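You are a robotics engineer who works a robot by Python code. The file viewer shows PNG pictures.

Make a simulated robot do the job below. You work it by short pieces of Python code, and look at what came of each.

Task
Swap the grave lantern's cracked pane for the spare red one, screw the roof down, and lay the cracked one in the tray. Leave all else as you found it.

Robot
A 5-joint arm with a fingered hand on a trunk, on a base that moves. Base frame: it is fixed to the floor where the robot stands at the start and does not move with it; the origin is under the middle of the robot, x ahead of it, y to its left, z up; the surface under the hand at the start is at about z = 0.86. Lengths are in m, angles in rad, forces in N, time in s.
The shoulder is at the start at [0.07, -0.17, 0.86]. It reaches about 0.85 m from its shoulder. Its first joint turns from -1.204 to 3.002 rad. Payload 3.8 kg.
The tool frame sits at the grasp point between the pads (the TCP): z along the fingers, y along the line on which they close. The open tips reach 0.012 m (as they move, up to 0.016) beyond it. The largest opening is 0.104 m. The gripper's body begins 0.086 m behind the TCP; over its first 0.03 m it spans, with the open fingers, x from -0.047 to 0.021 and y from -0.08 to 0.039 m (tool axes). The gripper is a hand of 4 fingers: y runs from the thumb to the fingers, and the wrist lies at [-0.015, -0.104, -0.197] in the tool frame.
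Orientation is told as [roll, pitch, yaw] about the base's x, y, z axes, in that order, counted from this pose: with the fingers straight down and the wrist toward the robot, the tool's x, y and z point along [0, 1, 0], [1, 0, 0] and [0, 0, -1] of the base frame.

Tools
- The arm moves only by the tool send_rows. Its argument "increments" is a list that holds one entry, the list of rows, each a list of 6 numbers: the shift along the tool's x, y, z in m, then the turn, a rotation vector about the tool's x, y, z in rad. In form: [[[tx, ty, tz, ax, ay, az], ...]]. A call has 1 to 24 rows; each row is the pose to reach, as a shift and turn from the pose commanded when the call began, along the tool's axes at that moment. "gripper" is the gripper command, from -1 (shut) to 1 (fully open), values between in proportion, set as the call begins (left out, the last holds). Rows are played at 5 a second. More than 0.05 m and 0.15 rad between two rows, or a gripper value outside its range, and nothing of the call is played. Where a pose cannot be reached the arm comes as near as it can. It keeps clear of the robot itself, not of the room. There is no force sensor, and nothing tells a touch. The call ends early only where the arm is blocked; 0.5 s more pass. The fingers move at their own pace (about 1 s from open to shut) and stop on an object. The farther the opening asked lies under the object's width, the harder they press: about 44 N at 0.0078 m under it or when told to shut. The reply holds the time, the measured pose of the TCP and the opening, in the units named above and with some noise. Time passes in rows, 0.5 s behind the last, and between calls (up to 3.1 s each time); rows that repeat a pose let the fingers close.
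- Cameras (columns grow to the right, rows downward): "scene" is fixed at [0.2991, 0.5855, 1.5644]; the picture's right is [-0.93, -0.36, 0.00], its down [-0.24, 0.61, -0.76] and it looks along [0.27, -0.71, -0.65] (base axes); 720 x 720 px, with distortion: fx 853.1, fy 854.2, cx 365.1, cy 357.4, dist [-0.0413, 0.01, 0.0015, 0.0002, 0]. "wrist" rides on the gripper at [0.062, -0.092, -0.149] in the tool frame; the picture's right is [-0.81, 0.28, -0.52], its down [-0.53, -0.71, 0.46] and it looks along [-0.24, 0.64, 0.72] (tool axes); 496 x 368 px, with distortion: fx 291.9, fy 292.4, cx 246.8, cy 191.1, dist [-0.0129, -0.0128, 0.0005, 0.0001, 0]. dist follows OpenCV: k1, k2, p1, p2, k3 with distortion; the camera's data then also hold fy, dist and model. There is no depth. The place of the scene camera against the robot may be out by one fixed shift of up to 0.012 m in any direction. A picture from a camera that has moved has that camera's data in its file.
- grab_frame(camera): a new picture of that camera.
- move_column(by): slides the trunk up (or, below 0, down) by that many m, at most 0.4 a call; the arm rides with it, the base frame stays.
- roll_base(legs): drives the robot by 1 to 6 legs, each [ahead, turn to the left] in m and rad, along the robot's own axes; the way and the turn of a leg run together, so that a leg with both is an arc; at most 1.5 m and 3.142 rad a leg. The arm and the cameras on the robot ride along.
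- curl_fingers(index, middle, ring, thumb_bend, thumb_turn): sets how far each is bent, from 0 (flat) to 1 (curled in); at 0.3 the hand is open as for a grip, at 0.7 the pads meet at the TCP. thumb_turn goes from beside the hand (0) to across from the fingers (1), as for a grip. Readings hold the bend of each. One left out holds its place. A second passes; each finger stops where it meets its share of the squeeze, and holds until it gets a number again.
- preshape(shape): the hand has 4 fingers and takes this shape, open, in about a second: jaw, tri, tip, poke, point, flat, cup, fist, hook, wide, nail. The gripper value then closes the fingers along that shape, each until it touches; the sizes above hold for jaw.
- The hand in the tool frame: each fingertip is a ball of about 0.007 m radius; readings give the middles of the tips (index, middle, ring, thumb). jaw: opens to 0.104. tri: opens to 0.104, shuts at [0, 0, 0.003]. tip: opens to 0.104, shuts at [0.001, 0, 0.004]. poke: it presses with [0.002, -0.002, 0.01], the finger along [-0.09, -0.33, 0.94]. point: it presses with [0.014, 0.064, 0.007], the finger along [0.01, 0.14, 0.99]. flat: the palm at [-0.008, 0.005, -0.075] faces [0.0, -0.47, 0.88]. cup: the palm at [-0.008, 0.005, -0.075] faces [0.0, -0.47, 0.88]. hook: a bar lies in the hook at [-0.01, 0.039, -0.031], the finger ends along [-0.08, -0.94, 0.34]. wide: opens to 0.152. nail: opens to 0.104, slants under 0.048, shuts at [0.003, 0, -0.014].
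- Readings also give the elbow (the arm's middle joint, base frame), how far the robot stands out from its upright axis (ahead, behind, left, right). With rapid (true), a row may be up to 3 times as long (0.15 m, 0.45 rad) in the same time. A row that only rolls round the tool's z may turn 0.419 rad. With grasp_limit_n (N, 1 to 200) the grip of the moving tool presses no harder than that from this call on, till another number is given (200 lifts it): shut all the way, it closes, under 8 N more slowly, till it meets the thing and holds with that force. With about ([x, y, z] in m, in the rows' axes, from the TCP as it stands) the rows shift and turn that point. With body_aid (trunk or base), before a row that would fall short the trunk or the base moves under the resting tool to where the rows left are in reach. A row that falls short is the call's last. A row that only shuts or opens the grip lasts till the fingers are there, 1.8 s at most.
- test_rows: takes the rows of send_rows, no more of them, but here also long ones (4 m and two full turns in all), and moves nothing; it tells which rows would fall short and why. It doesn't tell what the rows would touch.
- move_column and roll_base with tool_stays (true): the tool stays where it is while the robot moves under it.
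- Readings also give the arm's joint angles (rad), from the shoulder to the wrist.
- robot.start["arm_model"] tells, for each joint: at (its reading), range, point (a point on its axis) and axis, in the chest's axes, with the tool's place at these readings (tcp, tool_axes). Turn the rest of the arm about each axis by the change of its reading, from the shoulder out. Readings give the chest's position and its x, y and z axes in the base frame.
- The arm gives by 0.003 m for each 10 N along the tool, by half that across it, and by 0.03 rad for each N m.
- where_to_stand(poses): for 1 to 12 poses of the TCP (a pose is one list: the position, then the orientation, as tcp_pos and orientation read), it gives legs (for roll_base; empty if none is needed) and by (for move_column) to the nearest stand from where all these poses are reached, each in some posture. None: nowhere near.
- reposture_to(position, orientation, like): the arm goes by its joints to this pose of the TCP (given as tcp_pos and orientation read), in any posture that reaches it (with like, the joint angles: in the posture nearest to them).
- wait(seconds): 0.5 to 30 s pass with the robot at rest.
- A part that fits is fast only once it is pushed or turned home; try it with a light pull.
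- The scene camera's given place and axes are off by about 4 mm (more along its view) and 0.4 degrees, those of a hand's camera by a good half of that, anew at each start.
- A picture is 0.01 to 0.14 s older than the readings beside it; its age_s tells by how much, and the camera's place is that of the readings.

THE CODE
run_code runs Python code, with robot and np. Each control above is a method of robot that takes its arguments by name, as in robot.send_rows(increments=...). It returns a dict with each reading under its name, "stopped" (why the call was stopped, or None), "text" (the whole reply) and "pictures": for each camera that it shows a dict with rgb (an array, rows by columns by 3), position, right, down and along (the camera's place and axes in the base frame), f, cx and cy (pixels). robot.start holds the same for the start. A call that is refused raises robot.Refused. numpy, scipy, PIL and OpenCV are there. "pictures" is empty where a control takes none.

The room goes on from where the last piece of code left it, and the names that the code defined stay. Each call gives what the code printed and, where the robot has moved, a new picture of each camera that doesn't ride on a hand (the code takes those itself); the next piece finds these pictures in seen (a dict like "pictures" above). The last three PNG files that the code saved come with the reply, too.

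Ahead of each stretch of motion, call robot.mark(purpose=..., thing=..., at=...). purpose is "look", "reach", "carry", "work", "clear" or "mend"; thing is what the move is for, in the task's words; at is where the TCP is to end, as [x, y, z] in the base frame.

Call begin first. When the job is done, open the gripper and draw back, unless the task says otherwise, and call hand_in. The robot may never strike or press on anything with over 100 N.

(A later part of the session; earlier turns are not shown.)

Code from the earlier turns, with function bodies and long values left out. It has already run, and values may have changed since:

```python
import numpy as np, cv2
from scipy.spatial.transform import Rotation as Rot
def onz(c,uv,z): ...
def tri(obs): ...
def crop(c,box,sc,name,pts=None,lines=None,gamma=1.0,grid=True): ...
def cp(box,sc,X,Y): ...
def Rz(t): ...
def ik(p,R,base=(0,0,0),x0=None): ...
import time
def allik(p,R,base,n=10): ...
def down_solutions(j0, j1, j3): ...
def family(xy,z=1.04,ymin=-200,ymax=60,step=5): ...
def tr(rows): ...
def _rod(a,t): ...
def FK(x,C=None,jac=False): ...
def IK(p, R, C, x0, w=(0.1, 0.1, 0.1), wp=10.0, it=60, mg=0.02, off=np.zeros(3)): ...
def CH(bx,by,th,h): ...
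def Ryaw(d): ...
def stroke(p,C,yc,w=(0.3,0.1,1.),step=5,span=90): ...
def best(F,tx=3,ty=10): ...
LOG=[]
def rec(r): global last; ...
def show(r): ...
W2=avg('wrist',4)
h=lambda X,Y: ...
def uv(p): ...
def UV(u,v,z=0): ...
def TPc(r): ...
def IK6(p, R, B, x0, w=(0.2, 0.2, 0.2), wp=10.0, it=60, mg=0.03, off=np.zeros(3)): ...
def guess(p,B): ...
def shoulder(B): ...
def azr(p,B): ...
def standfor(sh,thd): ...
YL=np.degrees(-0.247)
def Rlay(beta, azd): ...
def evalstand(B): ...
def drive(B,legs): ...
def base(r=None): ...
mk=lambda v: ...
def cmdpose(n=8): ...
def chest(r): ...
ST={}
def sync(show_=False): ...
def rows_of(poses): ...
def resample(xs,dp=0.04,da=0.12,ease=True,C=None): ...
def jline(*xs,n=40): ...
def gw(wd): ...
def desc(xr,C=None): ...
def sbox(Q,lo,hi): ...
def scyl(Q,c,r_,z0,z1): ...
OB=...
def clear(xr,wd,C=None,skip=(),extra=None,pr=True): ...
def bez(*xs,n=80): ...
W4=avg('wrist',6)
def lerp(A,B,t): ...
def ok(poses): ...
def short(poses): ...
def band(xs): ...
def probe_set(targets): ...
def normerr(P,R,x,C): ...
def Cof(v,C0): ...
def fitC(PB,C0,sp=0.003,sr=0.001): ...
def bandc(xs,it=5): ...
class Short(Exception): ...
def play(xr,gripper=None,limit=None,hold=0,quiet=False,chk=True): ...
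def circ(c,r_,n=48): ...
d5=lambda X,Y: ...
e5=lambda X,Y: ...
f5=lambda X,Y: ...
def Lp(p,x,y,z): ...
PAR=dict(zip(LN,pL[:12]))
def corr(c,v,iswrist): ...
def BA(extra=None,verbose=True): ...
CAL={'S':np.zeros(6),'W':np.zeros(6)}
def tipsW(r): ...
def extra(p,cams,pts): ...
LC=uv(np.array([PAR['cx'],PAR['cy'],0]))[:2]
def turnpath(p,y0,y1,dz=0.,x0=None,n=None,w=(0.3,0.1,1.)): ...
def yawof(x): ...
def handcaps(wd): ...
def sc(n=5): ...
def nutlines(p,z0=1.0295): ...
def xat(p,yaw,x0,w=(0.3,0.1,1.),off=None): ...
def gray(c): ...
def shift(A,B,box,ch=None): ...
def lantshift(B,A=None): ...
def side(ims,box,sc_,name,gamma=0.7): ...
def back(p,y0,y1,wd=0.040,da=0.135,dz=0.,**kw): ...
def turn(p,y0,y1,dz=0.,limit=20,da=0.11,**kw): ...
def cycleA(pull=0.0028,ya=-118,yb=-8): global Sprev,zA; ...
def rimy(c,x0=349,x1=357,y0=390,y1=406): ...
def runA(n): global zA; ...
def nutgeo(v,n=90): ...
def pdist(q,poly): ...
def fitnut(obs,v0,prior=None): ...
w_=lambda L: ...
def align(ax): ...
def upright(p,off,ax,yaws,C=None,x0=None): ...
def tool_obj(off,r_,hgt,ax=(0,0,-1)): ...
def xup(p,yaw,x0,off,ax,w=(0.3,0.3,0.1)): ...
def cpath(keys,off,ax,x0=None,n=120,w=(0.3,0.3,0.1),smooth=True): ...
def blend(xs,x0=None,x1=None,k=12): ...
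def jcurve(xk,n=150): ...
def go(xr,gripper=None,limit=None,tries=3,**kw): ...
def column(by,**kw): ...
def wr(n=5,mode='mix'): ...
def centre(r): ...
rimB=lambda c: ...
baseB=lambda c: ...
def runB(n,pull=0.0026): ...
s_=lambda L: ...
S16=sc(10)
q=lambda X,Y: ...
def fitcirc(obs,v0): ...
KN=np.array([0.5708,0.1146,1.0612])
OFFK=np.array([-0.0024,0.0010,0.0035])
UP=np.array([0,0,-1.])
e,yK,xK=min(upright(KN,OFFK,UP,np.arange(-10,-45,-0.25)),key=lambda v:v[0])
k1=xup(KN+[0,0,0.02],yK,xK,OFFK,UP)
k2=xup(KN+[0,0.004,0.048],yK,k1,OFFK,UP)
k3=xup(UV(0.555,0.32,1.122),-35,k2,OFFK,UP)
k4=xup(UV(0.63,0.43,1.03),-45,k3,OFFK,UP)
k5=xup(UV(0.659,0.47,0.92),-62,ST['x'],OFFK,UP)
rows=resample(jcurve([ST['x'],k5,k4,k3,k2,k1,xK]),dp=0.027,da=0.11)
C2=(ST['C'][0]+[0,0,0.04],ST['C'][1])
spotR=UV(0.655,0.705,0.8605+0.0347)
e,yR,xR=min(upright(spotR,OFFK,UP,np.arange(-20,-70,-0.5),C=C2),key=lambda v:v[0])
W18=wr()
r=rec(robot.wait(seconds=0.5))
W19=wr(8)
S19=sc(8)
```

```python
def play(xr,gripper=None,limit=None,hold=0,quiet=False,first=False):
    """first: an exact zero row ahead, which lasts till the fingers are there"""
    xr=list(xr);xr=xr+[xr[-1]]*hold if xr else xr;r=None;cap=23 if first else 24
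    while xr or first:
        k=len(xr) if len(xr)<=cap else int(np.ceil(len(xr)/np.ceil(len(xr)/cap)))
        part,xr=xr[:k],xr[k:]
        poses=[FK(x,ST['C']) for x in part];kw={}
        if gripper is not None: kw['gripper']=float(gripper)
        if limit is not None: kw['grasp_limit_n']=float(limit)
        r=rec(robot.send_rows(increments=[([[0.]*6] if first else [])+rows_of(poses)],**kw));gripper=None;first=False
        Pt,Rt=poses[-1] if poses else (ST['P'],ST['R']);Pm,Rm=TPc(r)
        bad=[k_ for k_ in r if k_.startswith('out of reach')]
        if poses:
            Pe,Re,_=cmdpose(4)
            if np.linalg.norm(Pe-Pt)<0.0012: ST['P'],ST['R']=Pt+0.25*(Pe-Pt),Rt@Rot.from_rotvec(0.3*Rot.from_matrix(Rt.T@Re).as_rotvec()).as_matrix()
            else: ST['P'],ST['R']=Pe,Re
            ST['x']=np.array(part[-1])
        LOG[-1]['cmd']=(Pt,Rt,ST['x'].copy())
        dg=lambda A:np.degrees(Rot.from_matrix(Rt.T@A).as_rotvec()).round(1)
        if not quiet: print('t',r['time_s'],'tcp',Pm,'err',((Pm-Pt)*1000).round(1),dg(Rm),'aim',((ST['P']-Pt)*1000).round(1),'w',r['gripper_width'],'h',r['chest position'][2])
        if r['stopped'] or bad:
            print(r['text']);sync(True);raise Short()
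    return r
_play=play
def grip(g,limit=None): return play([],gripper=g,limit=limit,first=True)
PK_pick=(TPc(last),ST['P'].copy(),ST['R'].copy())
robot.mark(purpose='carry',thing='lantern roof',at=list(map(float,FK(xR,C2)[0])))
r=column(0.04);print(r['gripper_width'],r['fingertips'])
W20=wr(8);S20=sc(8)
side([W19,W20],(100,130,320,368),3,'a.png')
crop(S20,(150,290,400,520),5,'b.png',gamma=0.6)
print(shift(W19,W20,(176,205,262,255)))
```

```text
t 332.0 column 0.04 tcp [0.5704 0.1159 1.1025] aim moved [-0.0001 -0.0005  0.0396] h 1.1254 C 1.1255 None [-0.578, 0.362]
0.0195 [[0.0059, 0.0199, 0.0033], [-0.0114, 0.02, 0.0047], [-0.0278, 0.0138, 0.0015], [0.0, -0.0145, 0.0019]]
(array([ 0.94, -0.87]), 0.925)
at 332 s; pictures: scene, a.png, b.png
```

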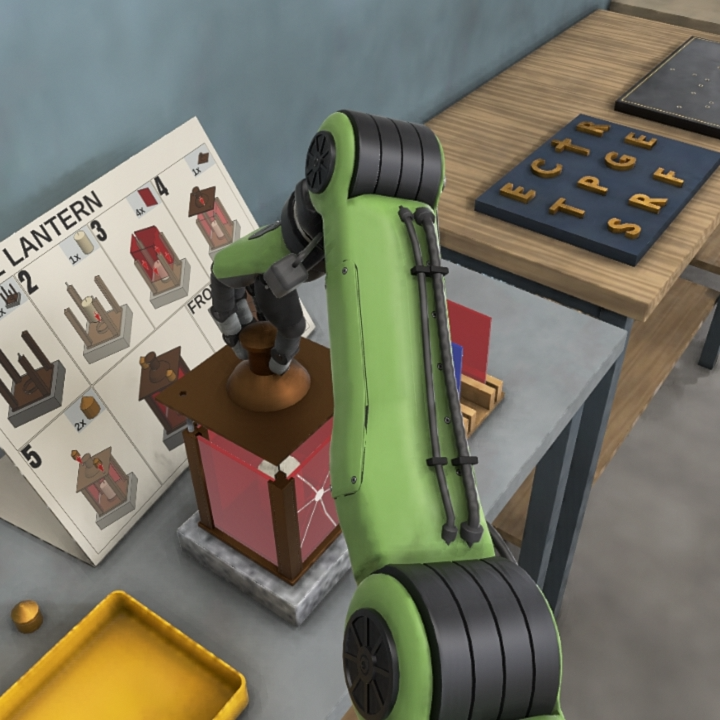

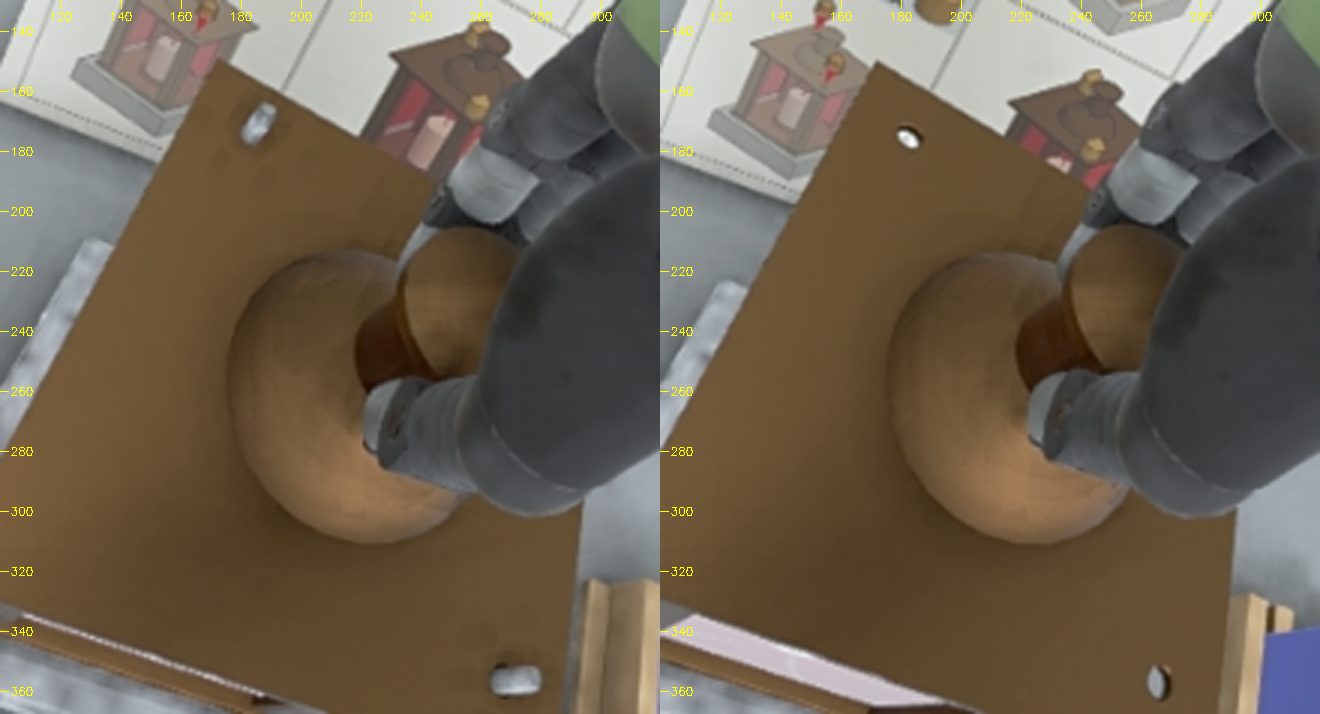

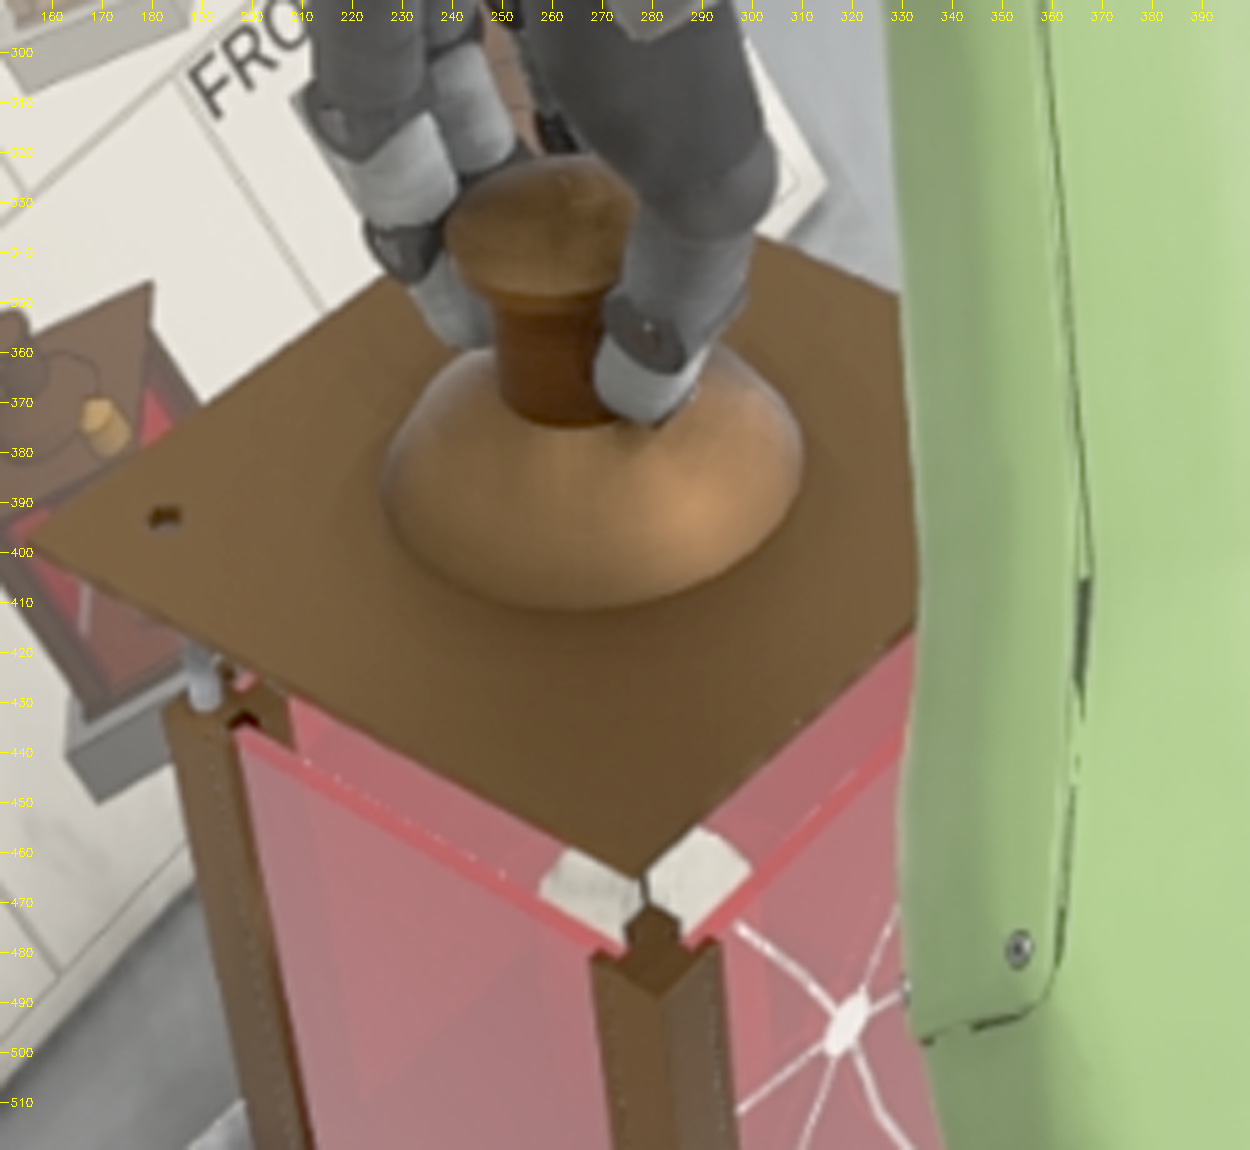

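```python
def roofpts(P,R,yaw=PAR['yaw'],c=KN,zb=1.028):
    g=np.linspace(-0.066,0.066,7);W_=np.array([np.r_[c[:2],zb]+Rz(yaw)@[a_,b_,0] for a_ in g for b_ in g]);return (W_-P)@R,np.full(len(W_),0.0015)
RP=roofpts(PK_pick[1],PK_pick[2])
OB['body']=lambda Q:sbox(Q,(*(LC-0.058),0.89),(*(LC+0.058),1.0265))
OBroof={k:OB.pop(k) for k in ('roof','knob')}
xR0=xup(spotR,yR,xR,OFFK,UP)
k1=xup(UV(0.555,0.32,1.105),-22,ST['x'],OFFK,UP,w=(0.5,0.5,0.1));k2=xup(UV(0.61,0.46,1.085),-28,k1,OFFK,UP,w=(0.5,0.5,0.1));k3=xup(UV(0.645,0.62,1.02),-31,k2,OFFK,UP,w=(0.5,0.5,0.1))
k5=xup(spotR+[0,0,0.009],yR,xR0,OFFK,UP,w=(0.5,0.5,0.1));k4=xup(spotR+[-0.002,-0.006,0.05],yR+2,k5,OFFK,UP,w=(0.5,0.5,0.1));k6=xup(spotR+[0,0,0.0035],yR,xR0,OFFK,UP,w=(0.5,0.5,0.1))
rows=list(resample(jcurve([ST['x'],k1,k2,k3,k4,k5]),dp=0.026,da=0.1))+[k6,xR0];desc(rows);clear(rows,0.022,extra=RP);print(len(rows))
```

```text
[ 1.93  1.47  0.61 -1.68 -0.63] tcp [0.578 0.127 1.106] uv [0.529 0.264] rpy [  0.   0. -17.] elb [0.25 0.43 1.17] wr [0.43 0.25 1.3 ]
[ 1.95  1.43  0.59 -1.69 -0.66] tcp [0.593 0.148 1.107] uv [0.539 0.288] rpy [  0.   1. -13.] elb [0.26 0.44 1.17] wr [0.44 0.27 1.31]
[ 1.96  1.39  0.56 -1.7  -0.68] tcp [0.609 0.168 1.108] uv [0.549 0.312] rpy [ 1.  2. -9.] elb [0.26 0.45 1.18] wr [0.45 0.29 1.31]
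[ 1.97  1.36  0.52 -1.7  -0.69] tcp [0.625 0.189 1.108] uv [0.56  0.336] rpy [ 1.  2. -6.] elb [0.27 0.46 1.18] wr [0.47 0.3  1.31]
[ 1.98  1.32  0.48 -1.69 -0.71] tcp [0.641 0.209 1.105] uv [0.57  0.359] rpy [ 1.  3. -2.] elb [0.27 0.47 1.19] wr [0.48 0.32 1.31]
[ 1.99  1.29  0.42 -1.67 -0.73] tcp [0.656 0.229 1.101] uv [0.58  0.383] rpy [1. 3. 1.] elb [0.27 0.48 1.19] wr [0.5  0.34 1.3 ]
[ 1.99  1.26  0.37 -1.65 -0.74] tcp [0.671 0.25  1.096] uv [0.59  0.407] rpy [2. 4. 4.] elb [0.28 0.49 1.2 ] wr [0.51 0.36 1.3 ]
[ 2.    1.22  0.32 -1.62 -0.75] tcp [0.685 0.271 1.092] uv [0.598 0.431] rpy [2. 4. 7.] elb [0.28 0.5  1.2 ] wr [0.52 0.38 1.3 ]
[ 2.    1.19  0.27 -1.59 -0.75] tcp [0.699 0.293 1.089] uv [0.606 0.455] rpy [2. 4. 9.] elb [0.28 0.51 1.21] wr [0.53 0.4  1.29]
[ 2.    1.15  0.23 -1.56 -0.75] tcp [0.713 0.315 1.087] uv [0.614 0.48 ] rpy [ 1.  5. 11.] elb [0.29 0.52 1.21] wr [0.54 0.42 1.29]
[ 1.99  1.12  0.19 -1.53 -0.73] tcp [0.727 0.336 1.082] uv [0.622 0.504] rpy [ 1.  5. 12.] elb [0.29 0.53 1.21] wr [0.55 0.45 1.29]
[ 1.97  1.08  0.16 -1.49 -0.7 ] tcp [0.74  0.358 1.076] uv [0.63  0.528] rpy [ 0.  5. 12.] elb [0.29 0.54 1.22] wr [0.56 0.47 1.28]
[ 1.95  1.05  0.12 -1.45 -0.66] tcp [0.752 0.379 1.067] uv [0.636 0.551] rpy [ 0.  6. 12.] elb [0.29 0.56 1.22] wr [0.57 0.5  1.27]
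[ 1.92  1.01  0.09 -1.41 -0.62] tcp [0.762 0.4   1.056] uv [0.641 0.574] rpy [-0.  7. 12.] elb [0.3  0.57 1.22] wr [0.58 0.53 1.26]
[ 1.89  0.98  0.07 -1.38 -0.56] tcp [0.77  0.421 1.043] uv [0.644 0.597] rpy [-0.  8. 11.] elb [0.3  0.58 1.21] wr [0.58 0.55 1.25]
[ 1.84  0.95  0.06 -1.36 -0.49] tcp [0.776 0.441 1.028] uv [0.644 0.617] rpy [ 0. 10.  9.] elb [0.3  0.6  1.21] wr [0.59 0.58 1.24]
[ 1.77  0.91  0.1  -1.37 -0.38] tcp [0.781 0.456 1.014] uv [0.646 0.633] rpy [-0. 11.  4.] elb [0.31 0.61 1.2 ] wr [0.59 0.6  1.23]
[ 1.69  0.9   0.18 -1.39 -0.26] tcp [0.788 0.46  1.009] uv [0.651 0.638] rpy [-1. 11. -1.] elb [0.31 0.62 1.18] wr [0.59 0.61 1.22]
[ 1.61  0.88  0.28 -1.41 -0.14] tcp [0.795 0.463 1.007] uv [0.657 0.643] rpy [-2. 10. -7.] elb [0.31 0.63 1.16] wr [0.59 0.63 1.22]
[ 1.52  0.87  0.39 -1.44 -0.02] tcp [0.801 0.468 1.004] uv [0.663 0.649] rpy [ -3.   9. -13.] elb [0.31 0.63 1.14] wr [0.59 0.64 1.22]
[ 1.43  0.86  0.5  -1.46  0.11] tcp [0.807 0.474 1.001] uv [0.666 0.657] rpy [ -3.   7. -18.] elb [0.31 0.64 1.12] wr [0.59 0.66 1.21]
[ 1.34  0.84  0.62 -1.49  0.25] tcp [0.81  0.483 0.996] uv [0.668 0.667] rpy [ -2.   5. -23.] elb [0.31 0.64 1.1 ] wr [0.58 0.67 1.2 ]
[ 1.23  0.83  0.75 -1.52  0.39] tcp [0.812 0.496 0.987] uv [0.666 0.68 ] rpy [ -2.   2. -28.] elb [0.31 0.64 1.08] wr [0.57 0.69 1.19]
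[ 1.12  0.81  0.87 -1.55  0.55] tcp [0.81  0.512 0.97 ] uv [0.66  0.694] rpy [ -0.  -0. -33.] elb [0.31 0.64 1.05] wr [0.56 0.71 1.17]
[ 1.05  0.8   0.91 -1.56  0.63] tcp [0.806 0.521 0.946] uv [0.654 0.702] rpy [ -0.   0. -36.] elb [0.3  0.64 1.03] wr [0.55 0.73 1.14]
[ 1.    0.78  0.9  -1.52  0.69] tcp [0.806 0.525 0.92 ] uv [0.653 0.706] rpy [ -0.   0. -37.] elb [0.3  0.64 1.02] wr [0.55 0.73 1.12]
[ 0.99  0.78  0.89 -1.49  0.7 ] tcp [0.808 0.526 0.908] uv [0.655 0.708] rpy [  0.   0. -37.] elb [0.3  0.65 1.02] wr [0.55 0.73 1.1 ]
[ 0.98  0.78  0.88 -1.48  0.71] tcp [0.808 0.526 0.902] uv [0.655 0.708] rpy [ -0.  -0. -37.] elb [0.3  0.64 1.01] wr [0.55 0.73 1.1 ]
[ 0.97  0.78  0.88 -1.48  0.71] tcp [0.808 0.526 0.899] uv [0.655 0.708] rpy [ -0.  -0. -37.] elb [0.3  0.64 1.01] wr [0.55 0.73 1.1 ]
clear {'table': (0.0002, 28, 22), 'studB': (0.0211, 5, 15), 'studA': (0.0257, 0, 13), 'body': (0.0349, 6, 13), 'green': (0.0413, 28, 12), 'tray': (0.0427, 24, 15), 'card': (0.0545, 8, 21)}
29
at 332 s; pictures: none, as the robot has not moved
```

```python
ws=(0.3,0.3,1.)
k1=xup(UV(0.555,0.32,1.110),-22,ST['x'],OFFK,UP,w=ws);k2=xup(UV(0.605,0.46,1.105),-26,k1,OFFK,UP,w=ws);k3=xup(UV(0.645,0.62,1.04),-32,k2,OFFK,UP,w=ws)
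k4=xup(spotR+[-0.002,-0.006,0.05],yR+1,k5,OFFK,UP,w=ws)
rows=list(resample(jcurve([ST['x'],k1,k2,k3,k4,k5]),dp=0.027,da=0.1))+[k6,xR0];desc(rows);clear(rows,0.022,extra=RP);print(len(rows))
```

```text
[ 1.91  1.47  0.62 -1.68 -0.58] tcp [0.578 0.127 1.107] uv [0.529 0.264] rpy [  0.   1. -19.] elb [0.25 0.43 1.17] wr [0.43 0.26 1.31]
[ 1.87  1.43  0.62 -1.7  -0.51] tcp [0.594 0.147 1.111] uv [0.54  0.288] rpy [  1.   2. -20.] elb [0.26 0.44 1.17] wr [0.44 0.28 1.31]
[ 1.83  1.4   0.62 -1.71 -0.44] tcp [0.609 0.168 1.113] uv [0.55  0.312] rpy [  1.   4. -21.] elb [0.26 0.45 1.17] wr [0.46 0.3  1.32]
[ 1.79  1.36  0.62 -1.72 -0.37] tcp [0.625 0.188 1.114] uv [0.56  0.336] rpy [  1.   5. -22.] elb [0.27 0.47 1.17] wr [0.47 0.33 1.32]
[ 1.75  1.32  0.63 -1.73 -0.32] tcp [0.64  0.21  1.115] uv [0.57 0.36] rpy [  1.   6. -23.] elb [0.28 0.48 1.17] wr [0.48 0.36 1.32]
[ 1.71  1.28  0.65 -1.74 -0.26] tcp [0.655 0.231 1.116] uv [0.579 0.384] rpy [ -0.   7. -24.] elb [0.28 0.49 1.17] wr [0.5  0.38 1.32]
[ 1.67  1.24  0.67 -1.75 -0.2 ] tcp [0.67  0.253 1.115] uv [0.587 0.409] rpy [ -1.   7. -24.] elb [0.29 0.51 1.17] wr [0.51 0.41 1.32]
[ 1.62  1.2   0.68 -1.76 -0.15] tcp [0.684 0.275 1.113] uv [0.596 0.433] rpy [ -1.   7. -25.] elb [0.3  0.52 1.16] wr [0.52 0.44 1.32]
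[ 1.58  1.17  0.7  -1.76 -0.09] tcp [0.697 0.296 1.11 ] uv [0.604 0.458] rpy [ -2.   7. -26.] elb [0.3  0.53 1.16] wr [0.52 0.47 1.32]
[ 1.54  1.13  0.73 -1.76 -0.03] tcp [0.711 0.318 1.104] uv [0.611 0.482] rpy [ -3.   7. -27.] elb [0.3  0.55 1.15] wr [0.53 0.49 1.31]
[ 1.49  1.09  0.76 -1.75  0.03] tcp [0.724 0.34  1.099] uv [0.619 0.506] rpy [ -3.   6. -28.] elb [0.31 0.56 1.14] wr [0.54 0.52 1.31]
[ 1.44  1.06  0.79 -1.75  0.1 ] tcp [0.737 0.361 1.093] uv [0.626 0.531] rpy [ -3.   5. -29.] elb [0.31 0.57 1.13] wr [0.54 0.55 1.3 ]
[ 1.39  1.02  0.82 -1.74  0.16] tcp [0.749 0.383 1.085] uv [0.633 0.555] rpy [ -4.   4. -30.] elb [0.31 0.58 1.12] wr [0.54 0.58 1.29]
[ 1.35  0.99  0.85 -1.72  0.23] tcp [0.76  0.405 1.075] uv [0.638 0.578] rpy [ -4.   3. -31.] elb [0.31 0.59 1.11] wr [0.55 0.6  1.28]
[ 1.3   0.96  0.88 -1.71  0.29] tcp [0.769 0.425 1.062] uv [0.642 0.6  ] rpy [ -3.   2. -31.] elb [0.31 0.6  1.1 ] wr [0.55 0.63 1.26]
[ 1.26  0.93  0.89 -1.7   0.35] tcp [0.777 0.444 1.046] uv [0.645 0.62 ] rpy [ -3.   2. -32.] elb [0.31 0.61 1.09] wr [0.55 0.65 1.25]
[ 1.22  0.9   0.9  -1.68  0.41] tcp [0.783 0.461 1.027] uv [0.647 0.639] rpy [ -3.   2. -33.] elb [0.31 0.62 1.08] wr [0.55 0.67 1.23]
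[ 1.18  0.87  0.9  -1.66  0.47] tcp [0.79  0.478 1.009] uv [0.649 0.657] rpy [ -2.   1. -34.] elb [0.31 0.63 1.07] wr [0.55 0.68 1.21]
[ 1.14  0.85  0.91 -1.63  0.53] tcp [0.796 0.494 0.989] uv [0.651 0.674] rpy [ -1.   1. -35.] elb [0.31 0.63 1.06] wr [0.55 0.7  1.19]
[ 1.09  0.82  0.91 -1.59  0.59] tcp [0.802 0.509 0.969] uv [0.653 0.69 ] rpy [ -0.   0. -35.] elb [0.31 0.64 1.05] wr [0.55 0.71 1.17]
[ 1.05  0.8   0.91 -1.55  0.65] tcp [0.806 0.521 0.946] uv [0.655 0.702] rpy [  0.  -0. -36.] elb [0.3  0.64 1.03] wr [0.55 0.73 1.14]
[ 1.01  0.78  0.9  -1.51  0.68] tcp [0.808 0.526 0.921] uv [0.655 0.707] rpy [  0.  -0. -37.] elb [0.3  0.65 1.02] wr [0.55 0.73 1.12]
[ 0.99  0.78  0.89 -1.49  0.7 ] tcp [0.808 0.526 0.908] uv [0.655 0.708] rpy [  0.   0. -37.] elb [0.3  0.65 1.02] wr [0.55 0.73 1.1 ]
[ 0.98  0.78  0.88 -1.48  0.71] tcp [0.808 0.526 0.902] uv [0.655 0.708] rpy [ -0.  -0. -37.] elb [0.3  0.64 1.01] wr [0.55 0.73 1.1 ]
[ 0.97  0.78  0.88 -1.48  0.71] tcp [0.808 0.526 0.899] uv [0.655 0.708] rpy [ -0.  -0. -37.] elb [0.3  0.64 1.01] wr [0.55 0.73 1.1 ]
clear {'table': (0.0002, 24, 22), 'studB': (0.0254, 0, 21), 'studA': (0.0269, 0, 14), 'body': (0.041, 0, 20), 'green': (0.0413, 24, 12), 'tray': (0.0438, 20, 15)}
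25
at 332 s; pictures: none, as the robot has not moved
```

```python
rows=list(resample(jcurve([ST['x'],k1,k2,k3,k4,k5]),dp=0.0285,da=0.1))+[k6,xR0];print(len(rows))
r=go(rows);print(r['fingertips'])
W21=wr(8);S21=sc(12)
print(shift(W20,W21,(176,205,262,255)),shift(W20,W21,(176,168,192,184)),shift(W20,W21,(258,349,275,366)))
crop(W21,(0,0,496,368),2,'a.png',gamma=0.8)
crop(S21,(165,335,385,520),6,'b.png',gamma=0.6)
```

```text
24
t 337.8 tcp [0.8083 0.5257 0.9005] err [ 0.2 -0.3  1.8] [ 0.1 -0.3 -0.1] aim [-0.   0.1  0. ] w 0.0194 h 1.1269
[[0.0052, 0.0191, 0.0043], [-0.0126, 0.0204, 0.0042], [-0.0278, 0.0138, 0.0015], [-0.001, -0.0143, 0.0025]]
(array([-0.19,  1.51]), 0.76) None (array([-9.85,  0.83]), 0.13)
at 338 s; pictures: scene, a.png, b.png
```

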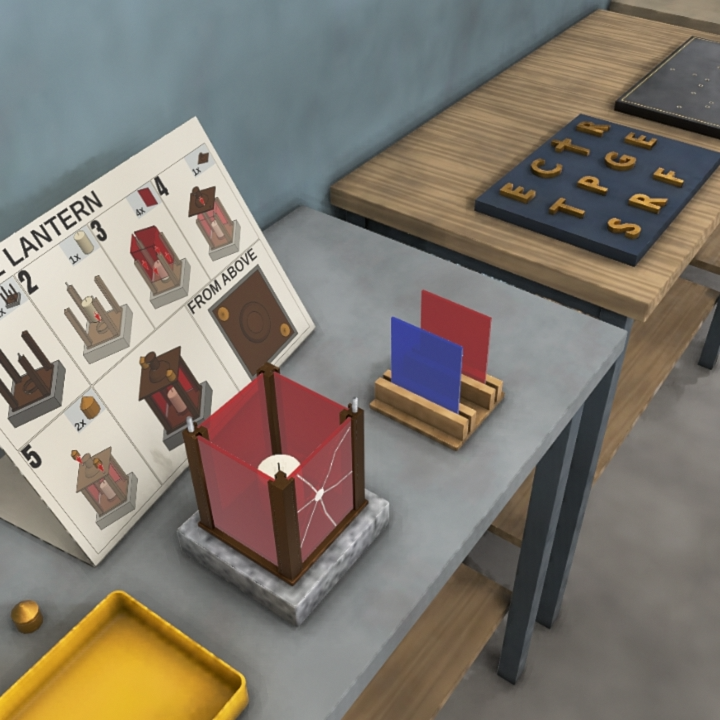

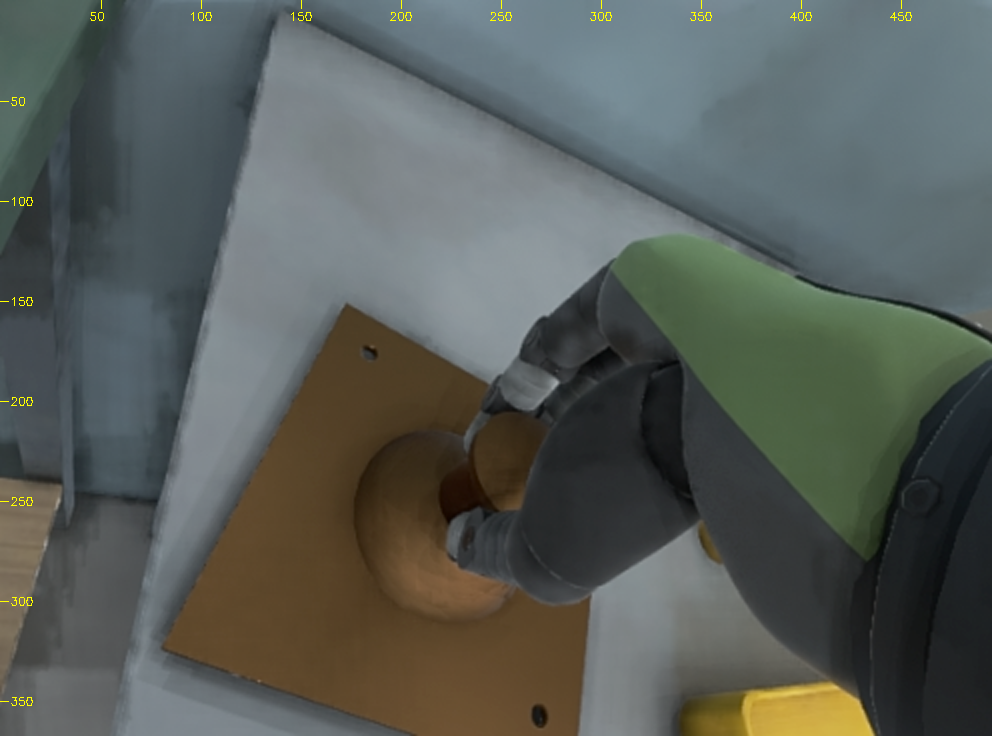

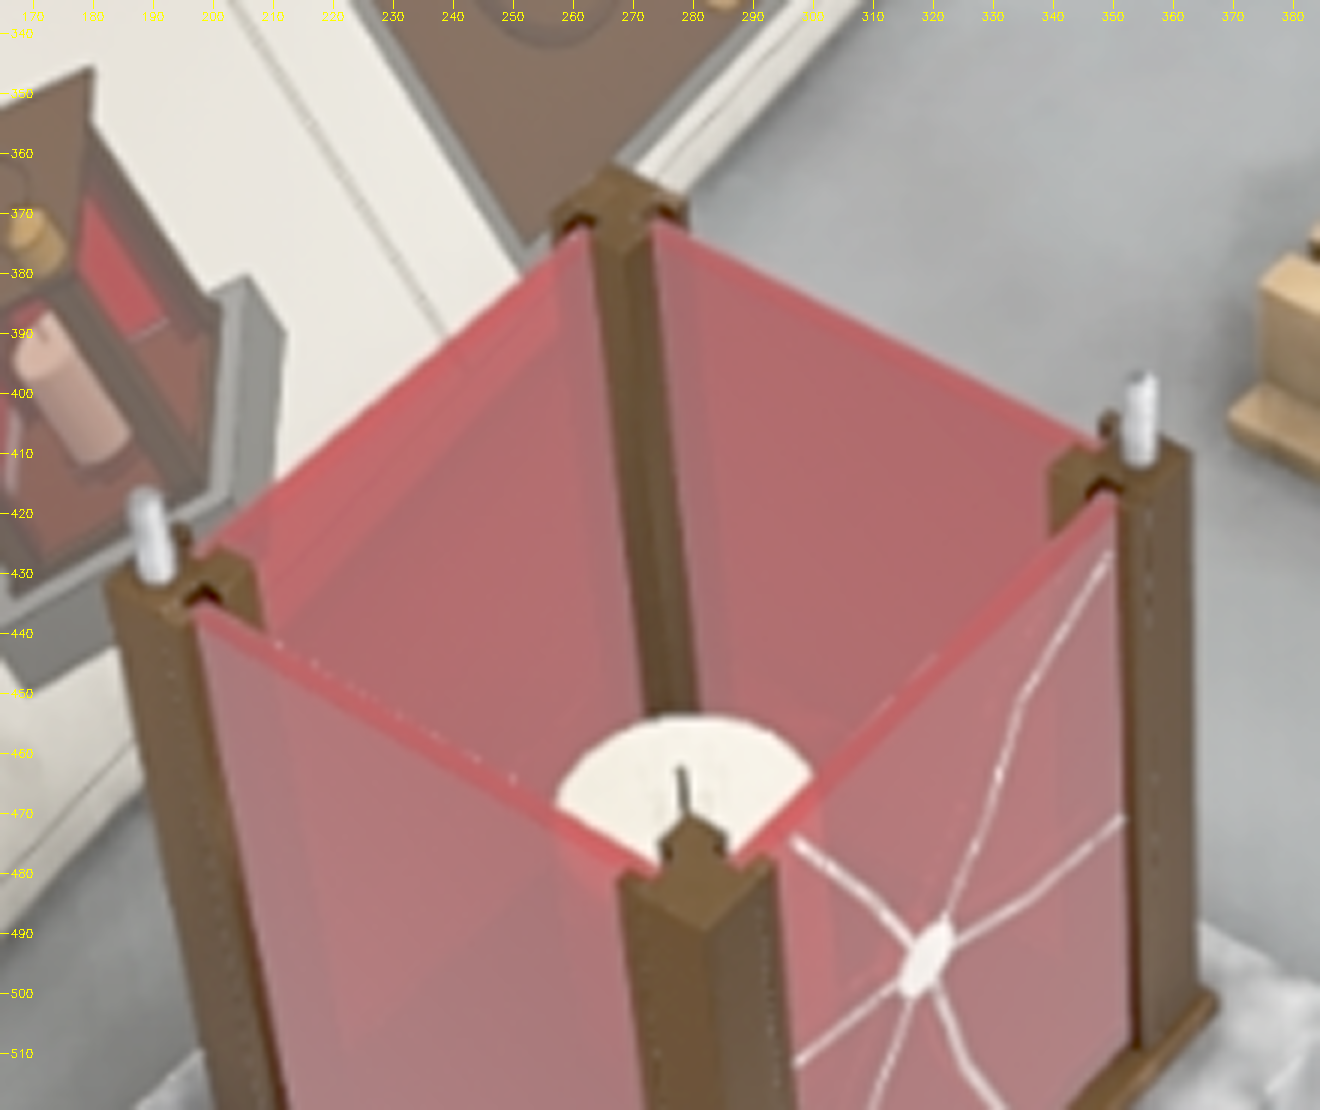

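```python
S21=sc(24)
crop(S21,(328,390,372,434),22,'a.png',gamma=0.6)
crop(S21,(260,455,304,499),22,'b.png',gamma=0.6)
crop(S21,(176,408,220,452),22,'c.png',gamma=0.6)
```

```text
at 338 s; pictures: a.png, b.png, c.png
```

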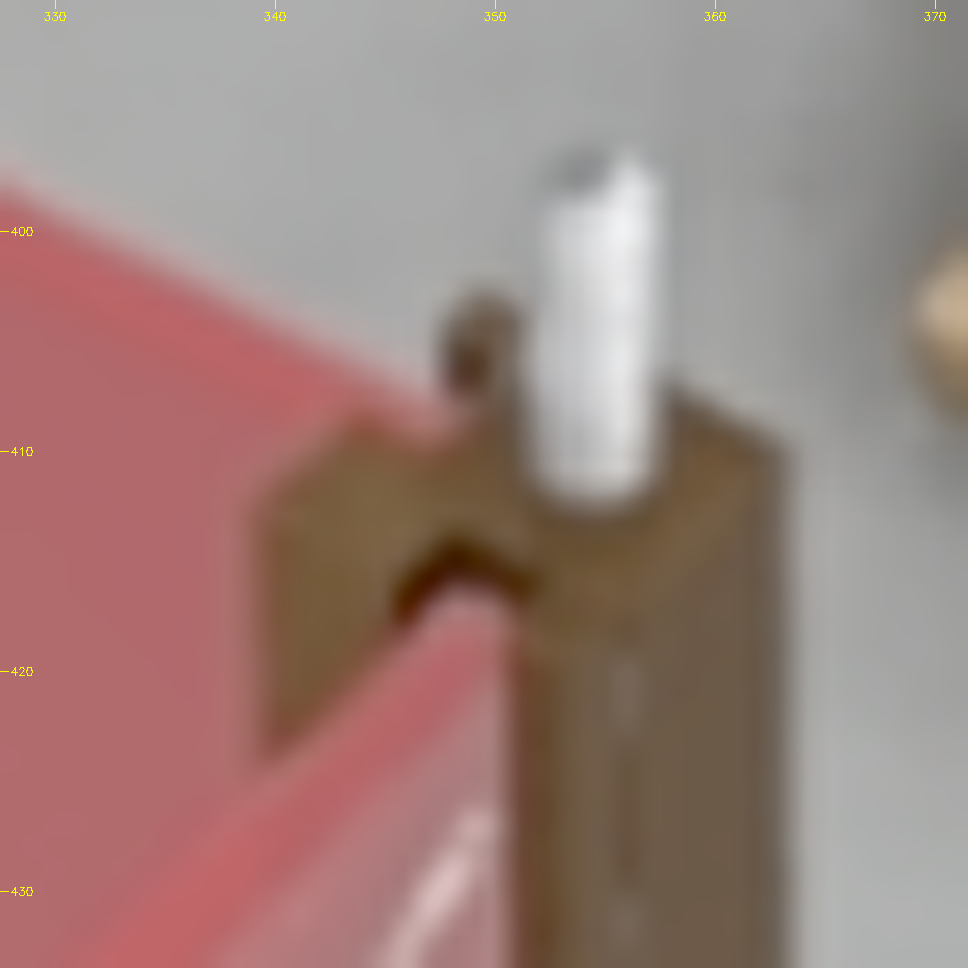

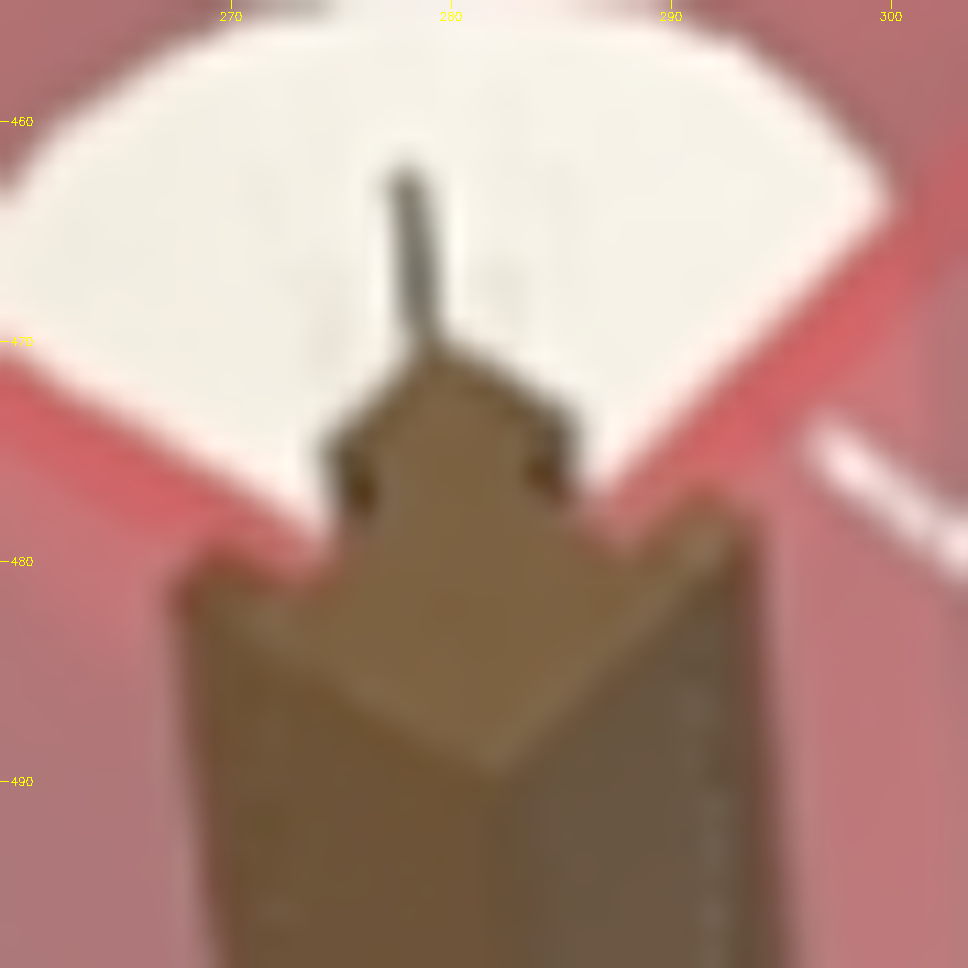

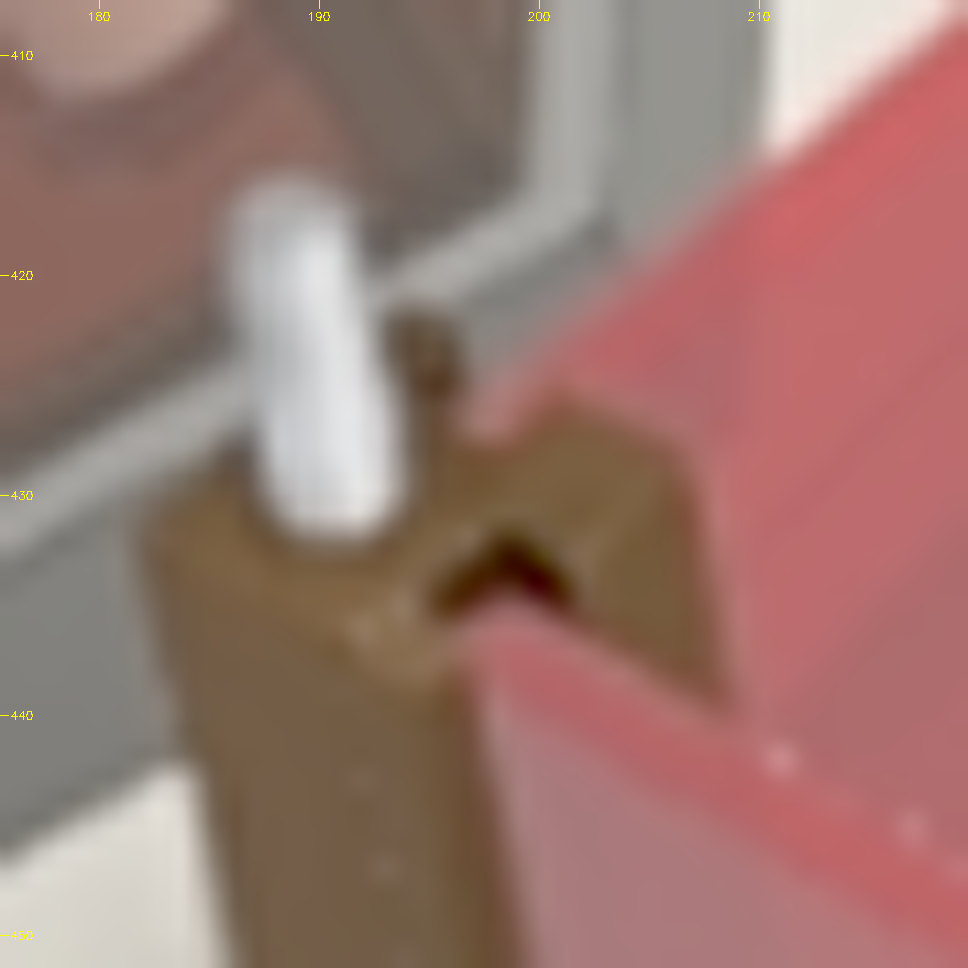

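```python
ZP=1.0265
def toL(p): return Rz(PAR['yaw']).T@(np.array(p)-[PAR['cx'],PAR['cy'],0])
def frL(x,y,z): return Rz(PAR['yaw'])@np.array([x,y,0])+[PAR['cx'],PAR['cy'],z]
for org,pts_ in [((328,390),dict(outer=(790,450),inner=(252,510),gIn=(395,600),gBackIn=(460,535),gBackOut=(545,585),lipIn=(510,625),lipOut=(555,645),g2in=(360,415),lip2=(485,292))),
 ((260,455),dict(outer=(495,775),inner=(432,340),gIn=(580,415),gBackOut=(625,555),lipIn=(705,492),lipOut=(755,520),lip2out=(170,585),g2in=(320,440))),
 ((176,408),dict(outer=(135,525),inner=(690,460),gBackIn=(515,535),gBackOut=(425,595)))]:
    print({k:(toL(onz(S21,cp(org,22,*v),ZP))[:2]*1000).round(1) for k,v in pts_.items()})
print('far',[(toL(onz(S21,cp((165,335),6,*v),ZP))[:2]*1000).round(1) for v in [(612,163),(622,250)]])
for z in (1.0235,1.0245):
  print(z,'pane top',[(toL(onz(S21,cp(o,22,*v),z))[:2]*1000).round(1) for o,v in [((328,390),(460,580)),((328,390),(250,785)),((328,390),(400,745)),((260,455),(600,485)),((260,455),(880,225))]])
for z in (0.96,0.97,0.98): print('candle',toL(onz(S21,cp((260,455),22,428,335),z)))
```

```text
{'outer': array([-56.6, -55.9]), 'inner': array([-41. , -40.6]), 'gIn': array([-48.8, -39.8]), 'gBackIn': array([-48.7, -44.3]), 'gBackOut': array([-53.2, -43.9]), 'lipIn': array([-53.4, -41.3]), 'lipOut': array([-55.5, -41.4]), 'g2in': array([-41.3, -47.4]), 'lip2': array([-41.1, -56.1])}
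{'outer': array([-56.9,  56.7]), 'inner': array([-41.3,  41.8]), 'gIn': array([-48.2,  41.4]), 'gBackOut': array([-54. ,  45.7]), 'lipIn': array([-54.4,  41.6]), 'lipOut': array([-56.8,  41.6]), 'lip2out': array([-41.2,  56.7]), 'g2in': array([-41.1,  48. ])}
{'outer': array([56.3, 56.9]), 'inner': array([40.9, 41.6]), 'gBackIn': array([43.7, 48.6]), 'gBackOut': array([44.3, 53. ])}
far [array([ 56.2, -55.6]), array([ 41.5, -40.9])]
1.0235 pane top [array([-48.4, -44.6]), array([-48.4, -30.5]), array([-52. , -35.7]), array([-49.2,  41.7]), array([-49.5,  25.5])]
1.0245 pane top [array([-49. , -43.8]), array([-49.1, -29.7]), array([-52.6, -34.9]), array([-49.8,  42.4]), array([-50.1,  26.2])]
candle [ 0.0012 -0.001   0.96  ]
candle [-0.0051  0.0054  0.97  ]
candle [-0.0115  0.0118  0.98  ]
at 338 s; pictures: none, as the robot has not moved
```

```python
print(tri([(corr(W2,CAL['W'],True),h(511,724)),(S21,(120,591)),(corr(W4,CAL['W'],True),f5(622,808))]))
for z in (0.89,0.9):
    print(z,[uv(onz(S21,p,z)).round(3) for p in [(120,590),(247,681)]],[uv(onz(corr(W2,CAL['W'],True),h(*p),z)).round(3) for p in [(350,527),(486,526),(513,722)]],[uv(onz(corr(W4,CAL['W'],True),f5(*p),z)).round(3) for p in [(622,808),(207,910)]])
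crop(S21,(0,570,270,720),5,'a.png',gamma=0.9)
Bn=(ST['C'][0][0],ST['C'][0][1],np.arctan2(ST['C'][1][1,0],ST['C'][1][0,0]))
TC=np.array([0.518,0.502])
def laytest(phi,bh,hh,pr=False):
    e=np.array([np.cos(np.radians(phi)),np.sin(np.radians(phi))]);far=TC+e*0.082
    C=(np.r_[ST['C'][0][:2],hh],ST['C'][1]);worst=0;out=[];x=None
    for be in np.linspace(bh,8,5):
        p=UV(*(far-e*0.112*np.cos(np.radians(be))),0.866+0.112*np.sin(np.radians(be)));R=Rlay(bh,phi+YL)
        if x is None:
            g=guess(p,Bn);c=[IK(p,R,C,[j0,g[1],0.4,-1.7,s],w=(0.1,0.3,0.2),wp=30,it=40) for j0 in (0.9,1.9) for s in (-1.5,1.5)]
            x=min(c,key=lambda v:np.linalg.norm(v[2])+100*v[1])[0]
        x,er,o=IK(p,R,C,x,w=(0.1,0.3,0.2),wp=30,it=40);o=np.degrees(o)
        worst=max(worst,np.linalg.norm(o*[0.4,1,0.7])+er*3000);out.append((x,o))
        if pr: print(round(be),x,round(er,4),o.round(1))
    return worst
t=time.time();RES=[]
for phi in (-110,-90,-70,70,90,110):
    for bh in (35,45,55,65,75):
        b_=min((laytest(phi,bh,hh),hh) for hh in (0.95,1.03,1.11,1.19,1.27,1.35,1.43));RES.append((round(b_[0],1),phi,bh,b_[1]))
print(sorted(RES)[:14],time.time()-t)
```

```text
(array([0.6762, 0.2463, 0.8917]), [array([-0.6342,  0.5214]), array([-2.4702,  0.6037]), array([ 0.8732, -0.2505])])
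0.89 [array([0.596, 0.401, 0.89 ]), array([0.442, 0.4  , 0.89 ])] [array([0.438, 0.601, 0.89 ]), array([0.599, 0.604, 0.89 ]), array([0.601, 0.406, 0.89 ])] [array([0.596, 0.405, 0.89 ]), array([0.593, 0.602, 0.89 ])]
0.9 [array([0.589, 0.404, 0.9  ]), array([0.438, 0.403, 0.9  ])] [array([0.434, 0.598, 0.9  ]), array([0.592, 0.601, 0.9  ]), array([0.594, 0.407, 0.9  ])] [array([0.594, 0.409, 0.9  ]), array([0.591, 0.602, 0.9  ])]
[(np.float64(3.7), -110, 35, 1.27), (np.float64(3.7), 110, 35, 1.03), (np.float64(5.3), -90, 35, 1.35), (np.float64(6.5), -110, 45, 1.27), (np.float64(7.2), -70, 35, 1.43), (np.float64(8.1), 70, 75, 1.35), (np.float64(9.2), -90, 45, 1.35), (np.float64(10.7), -110, 55, 1.27), (np.float64(10.7), 70, 65, 1.35), (np.float64(10.7), 90, 75, 1.43), (np.float64(10.8), -70, 45, 1.43), (np.float64(11.0), 110, 45, 1.11), (np.float64(11.7), 90, 65, 1.43), (np.float64(12.2), -110, 65, 1.11)] 12.227349519729614
at 338 s; pictures: a.png
```

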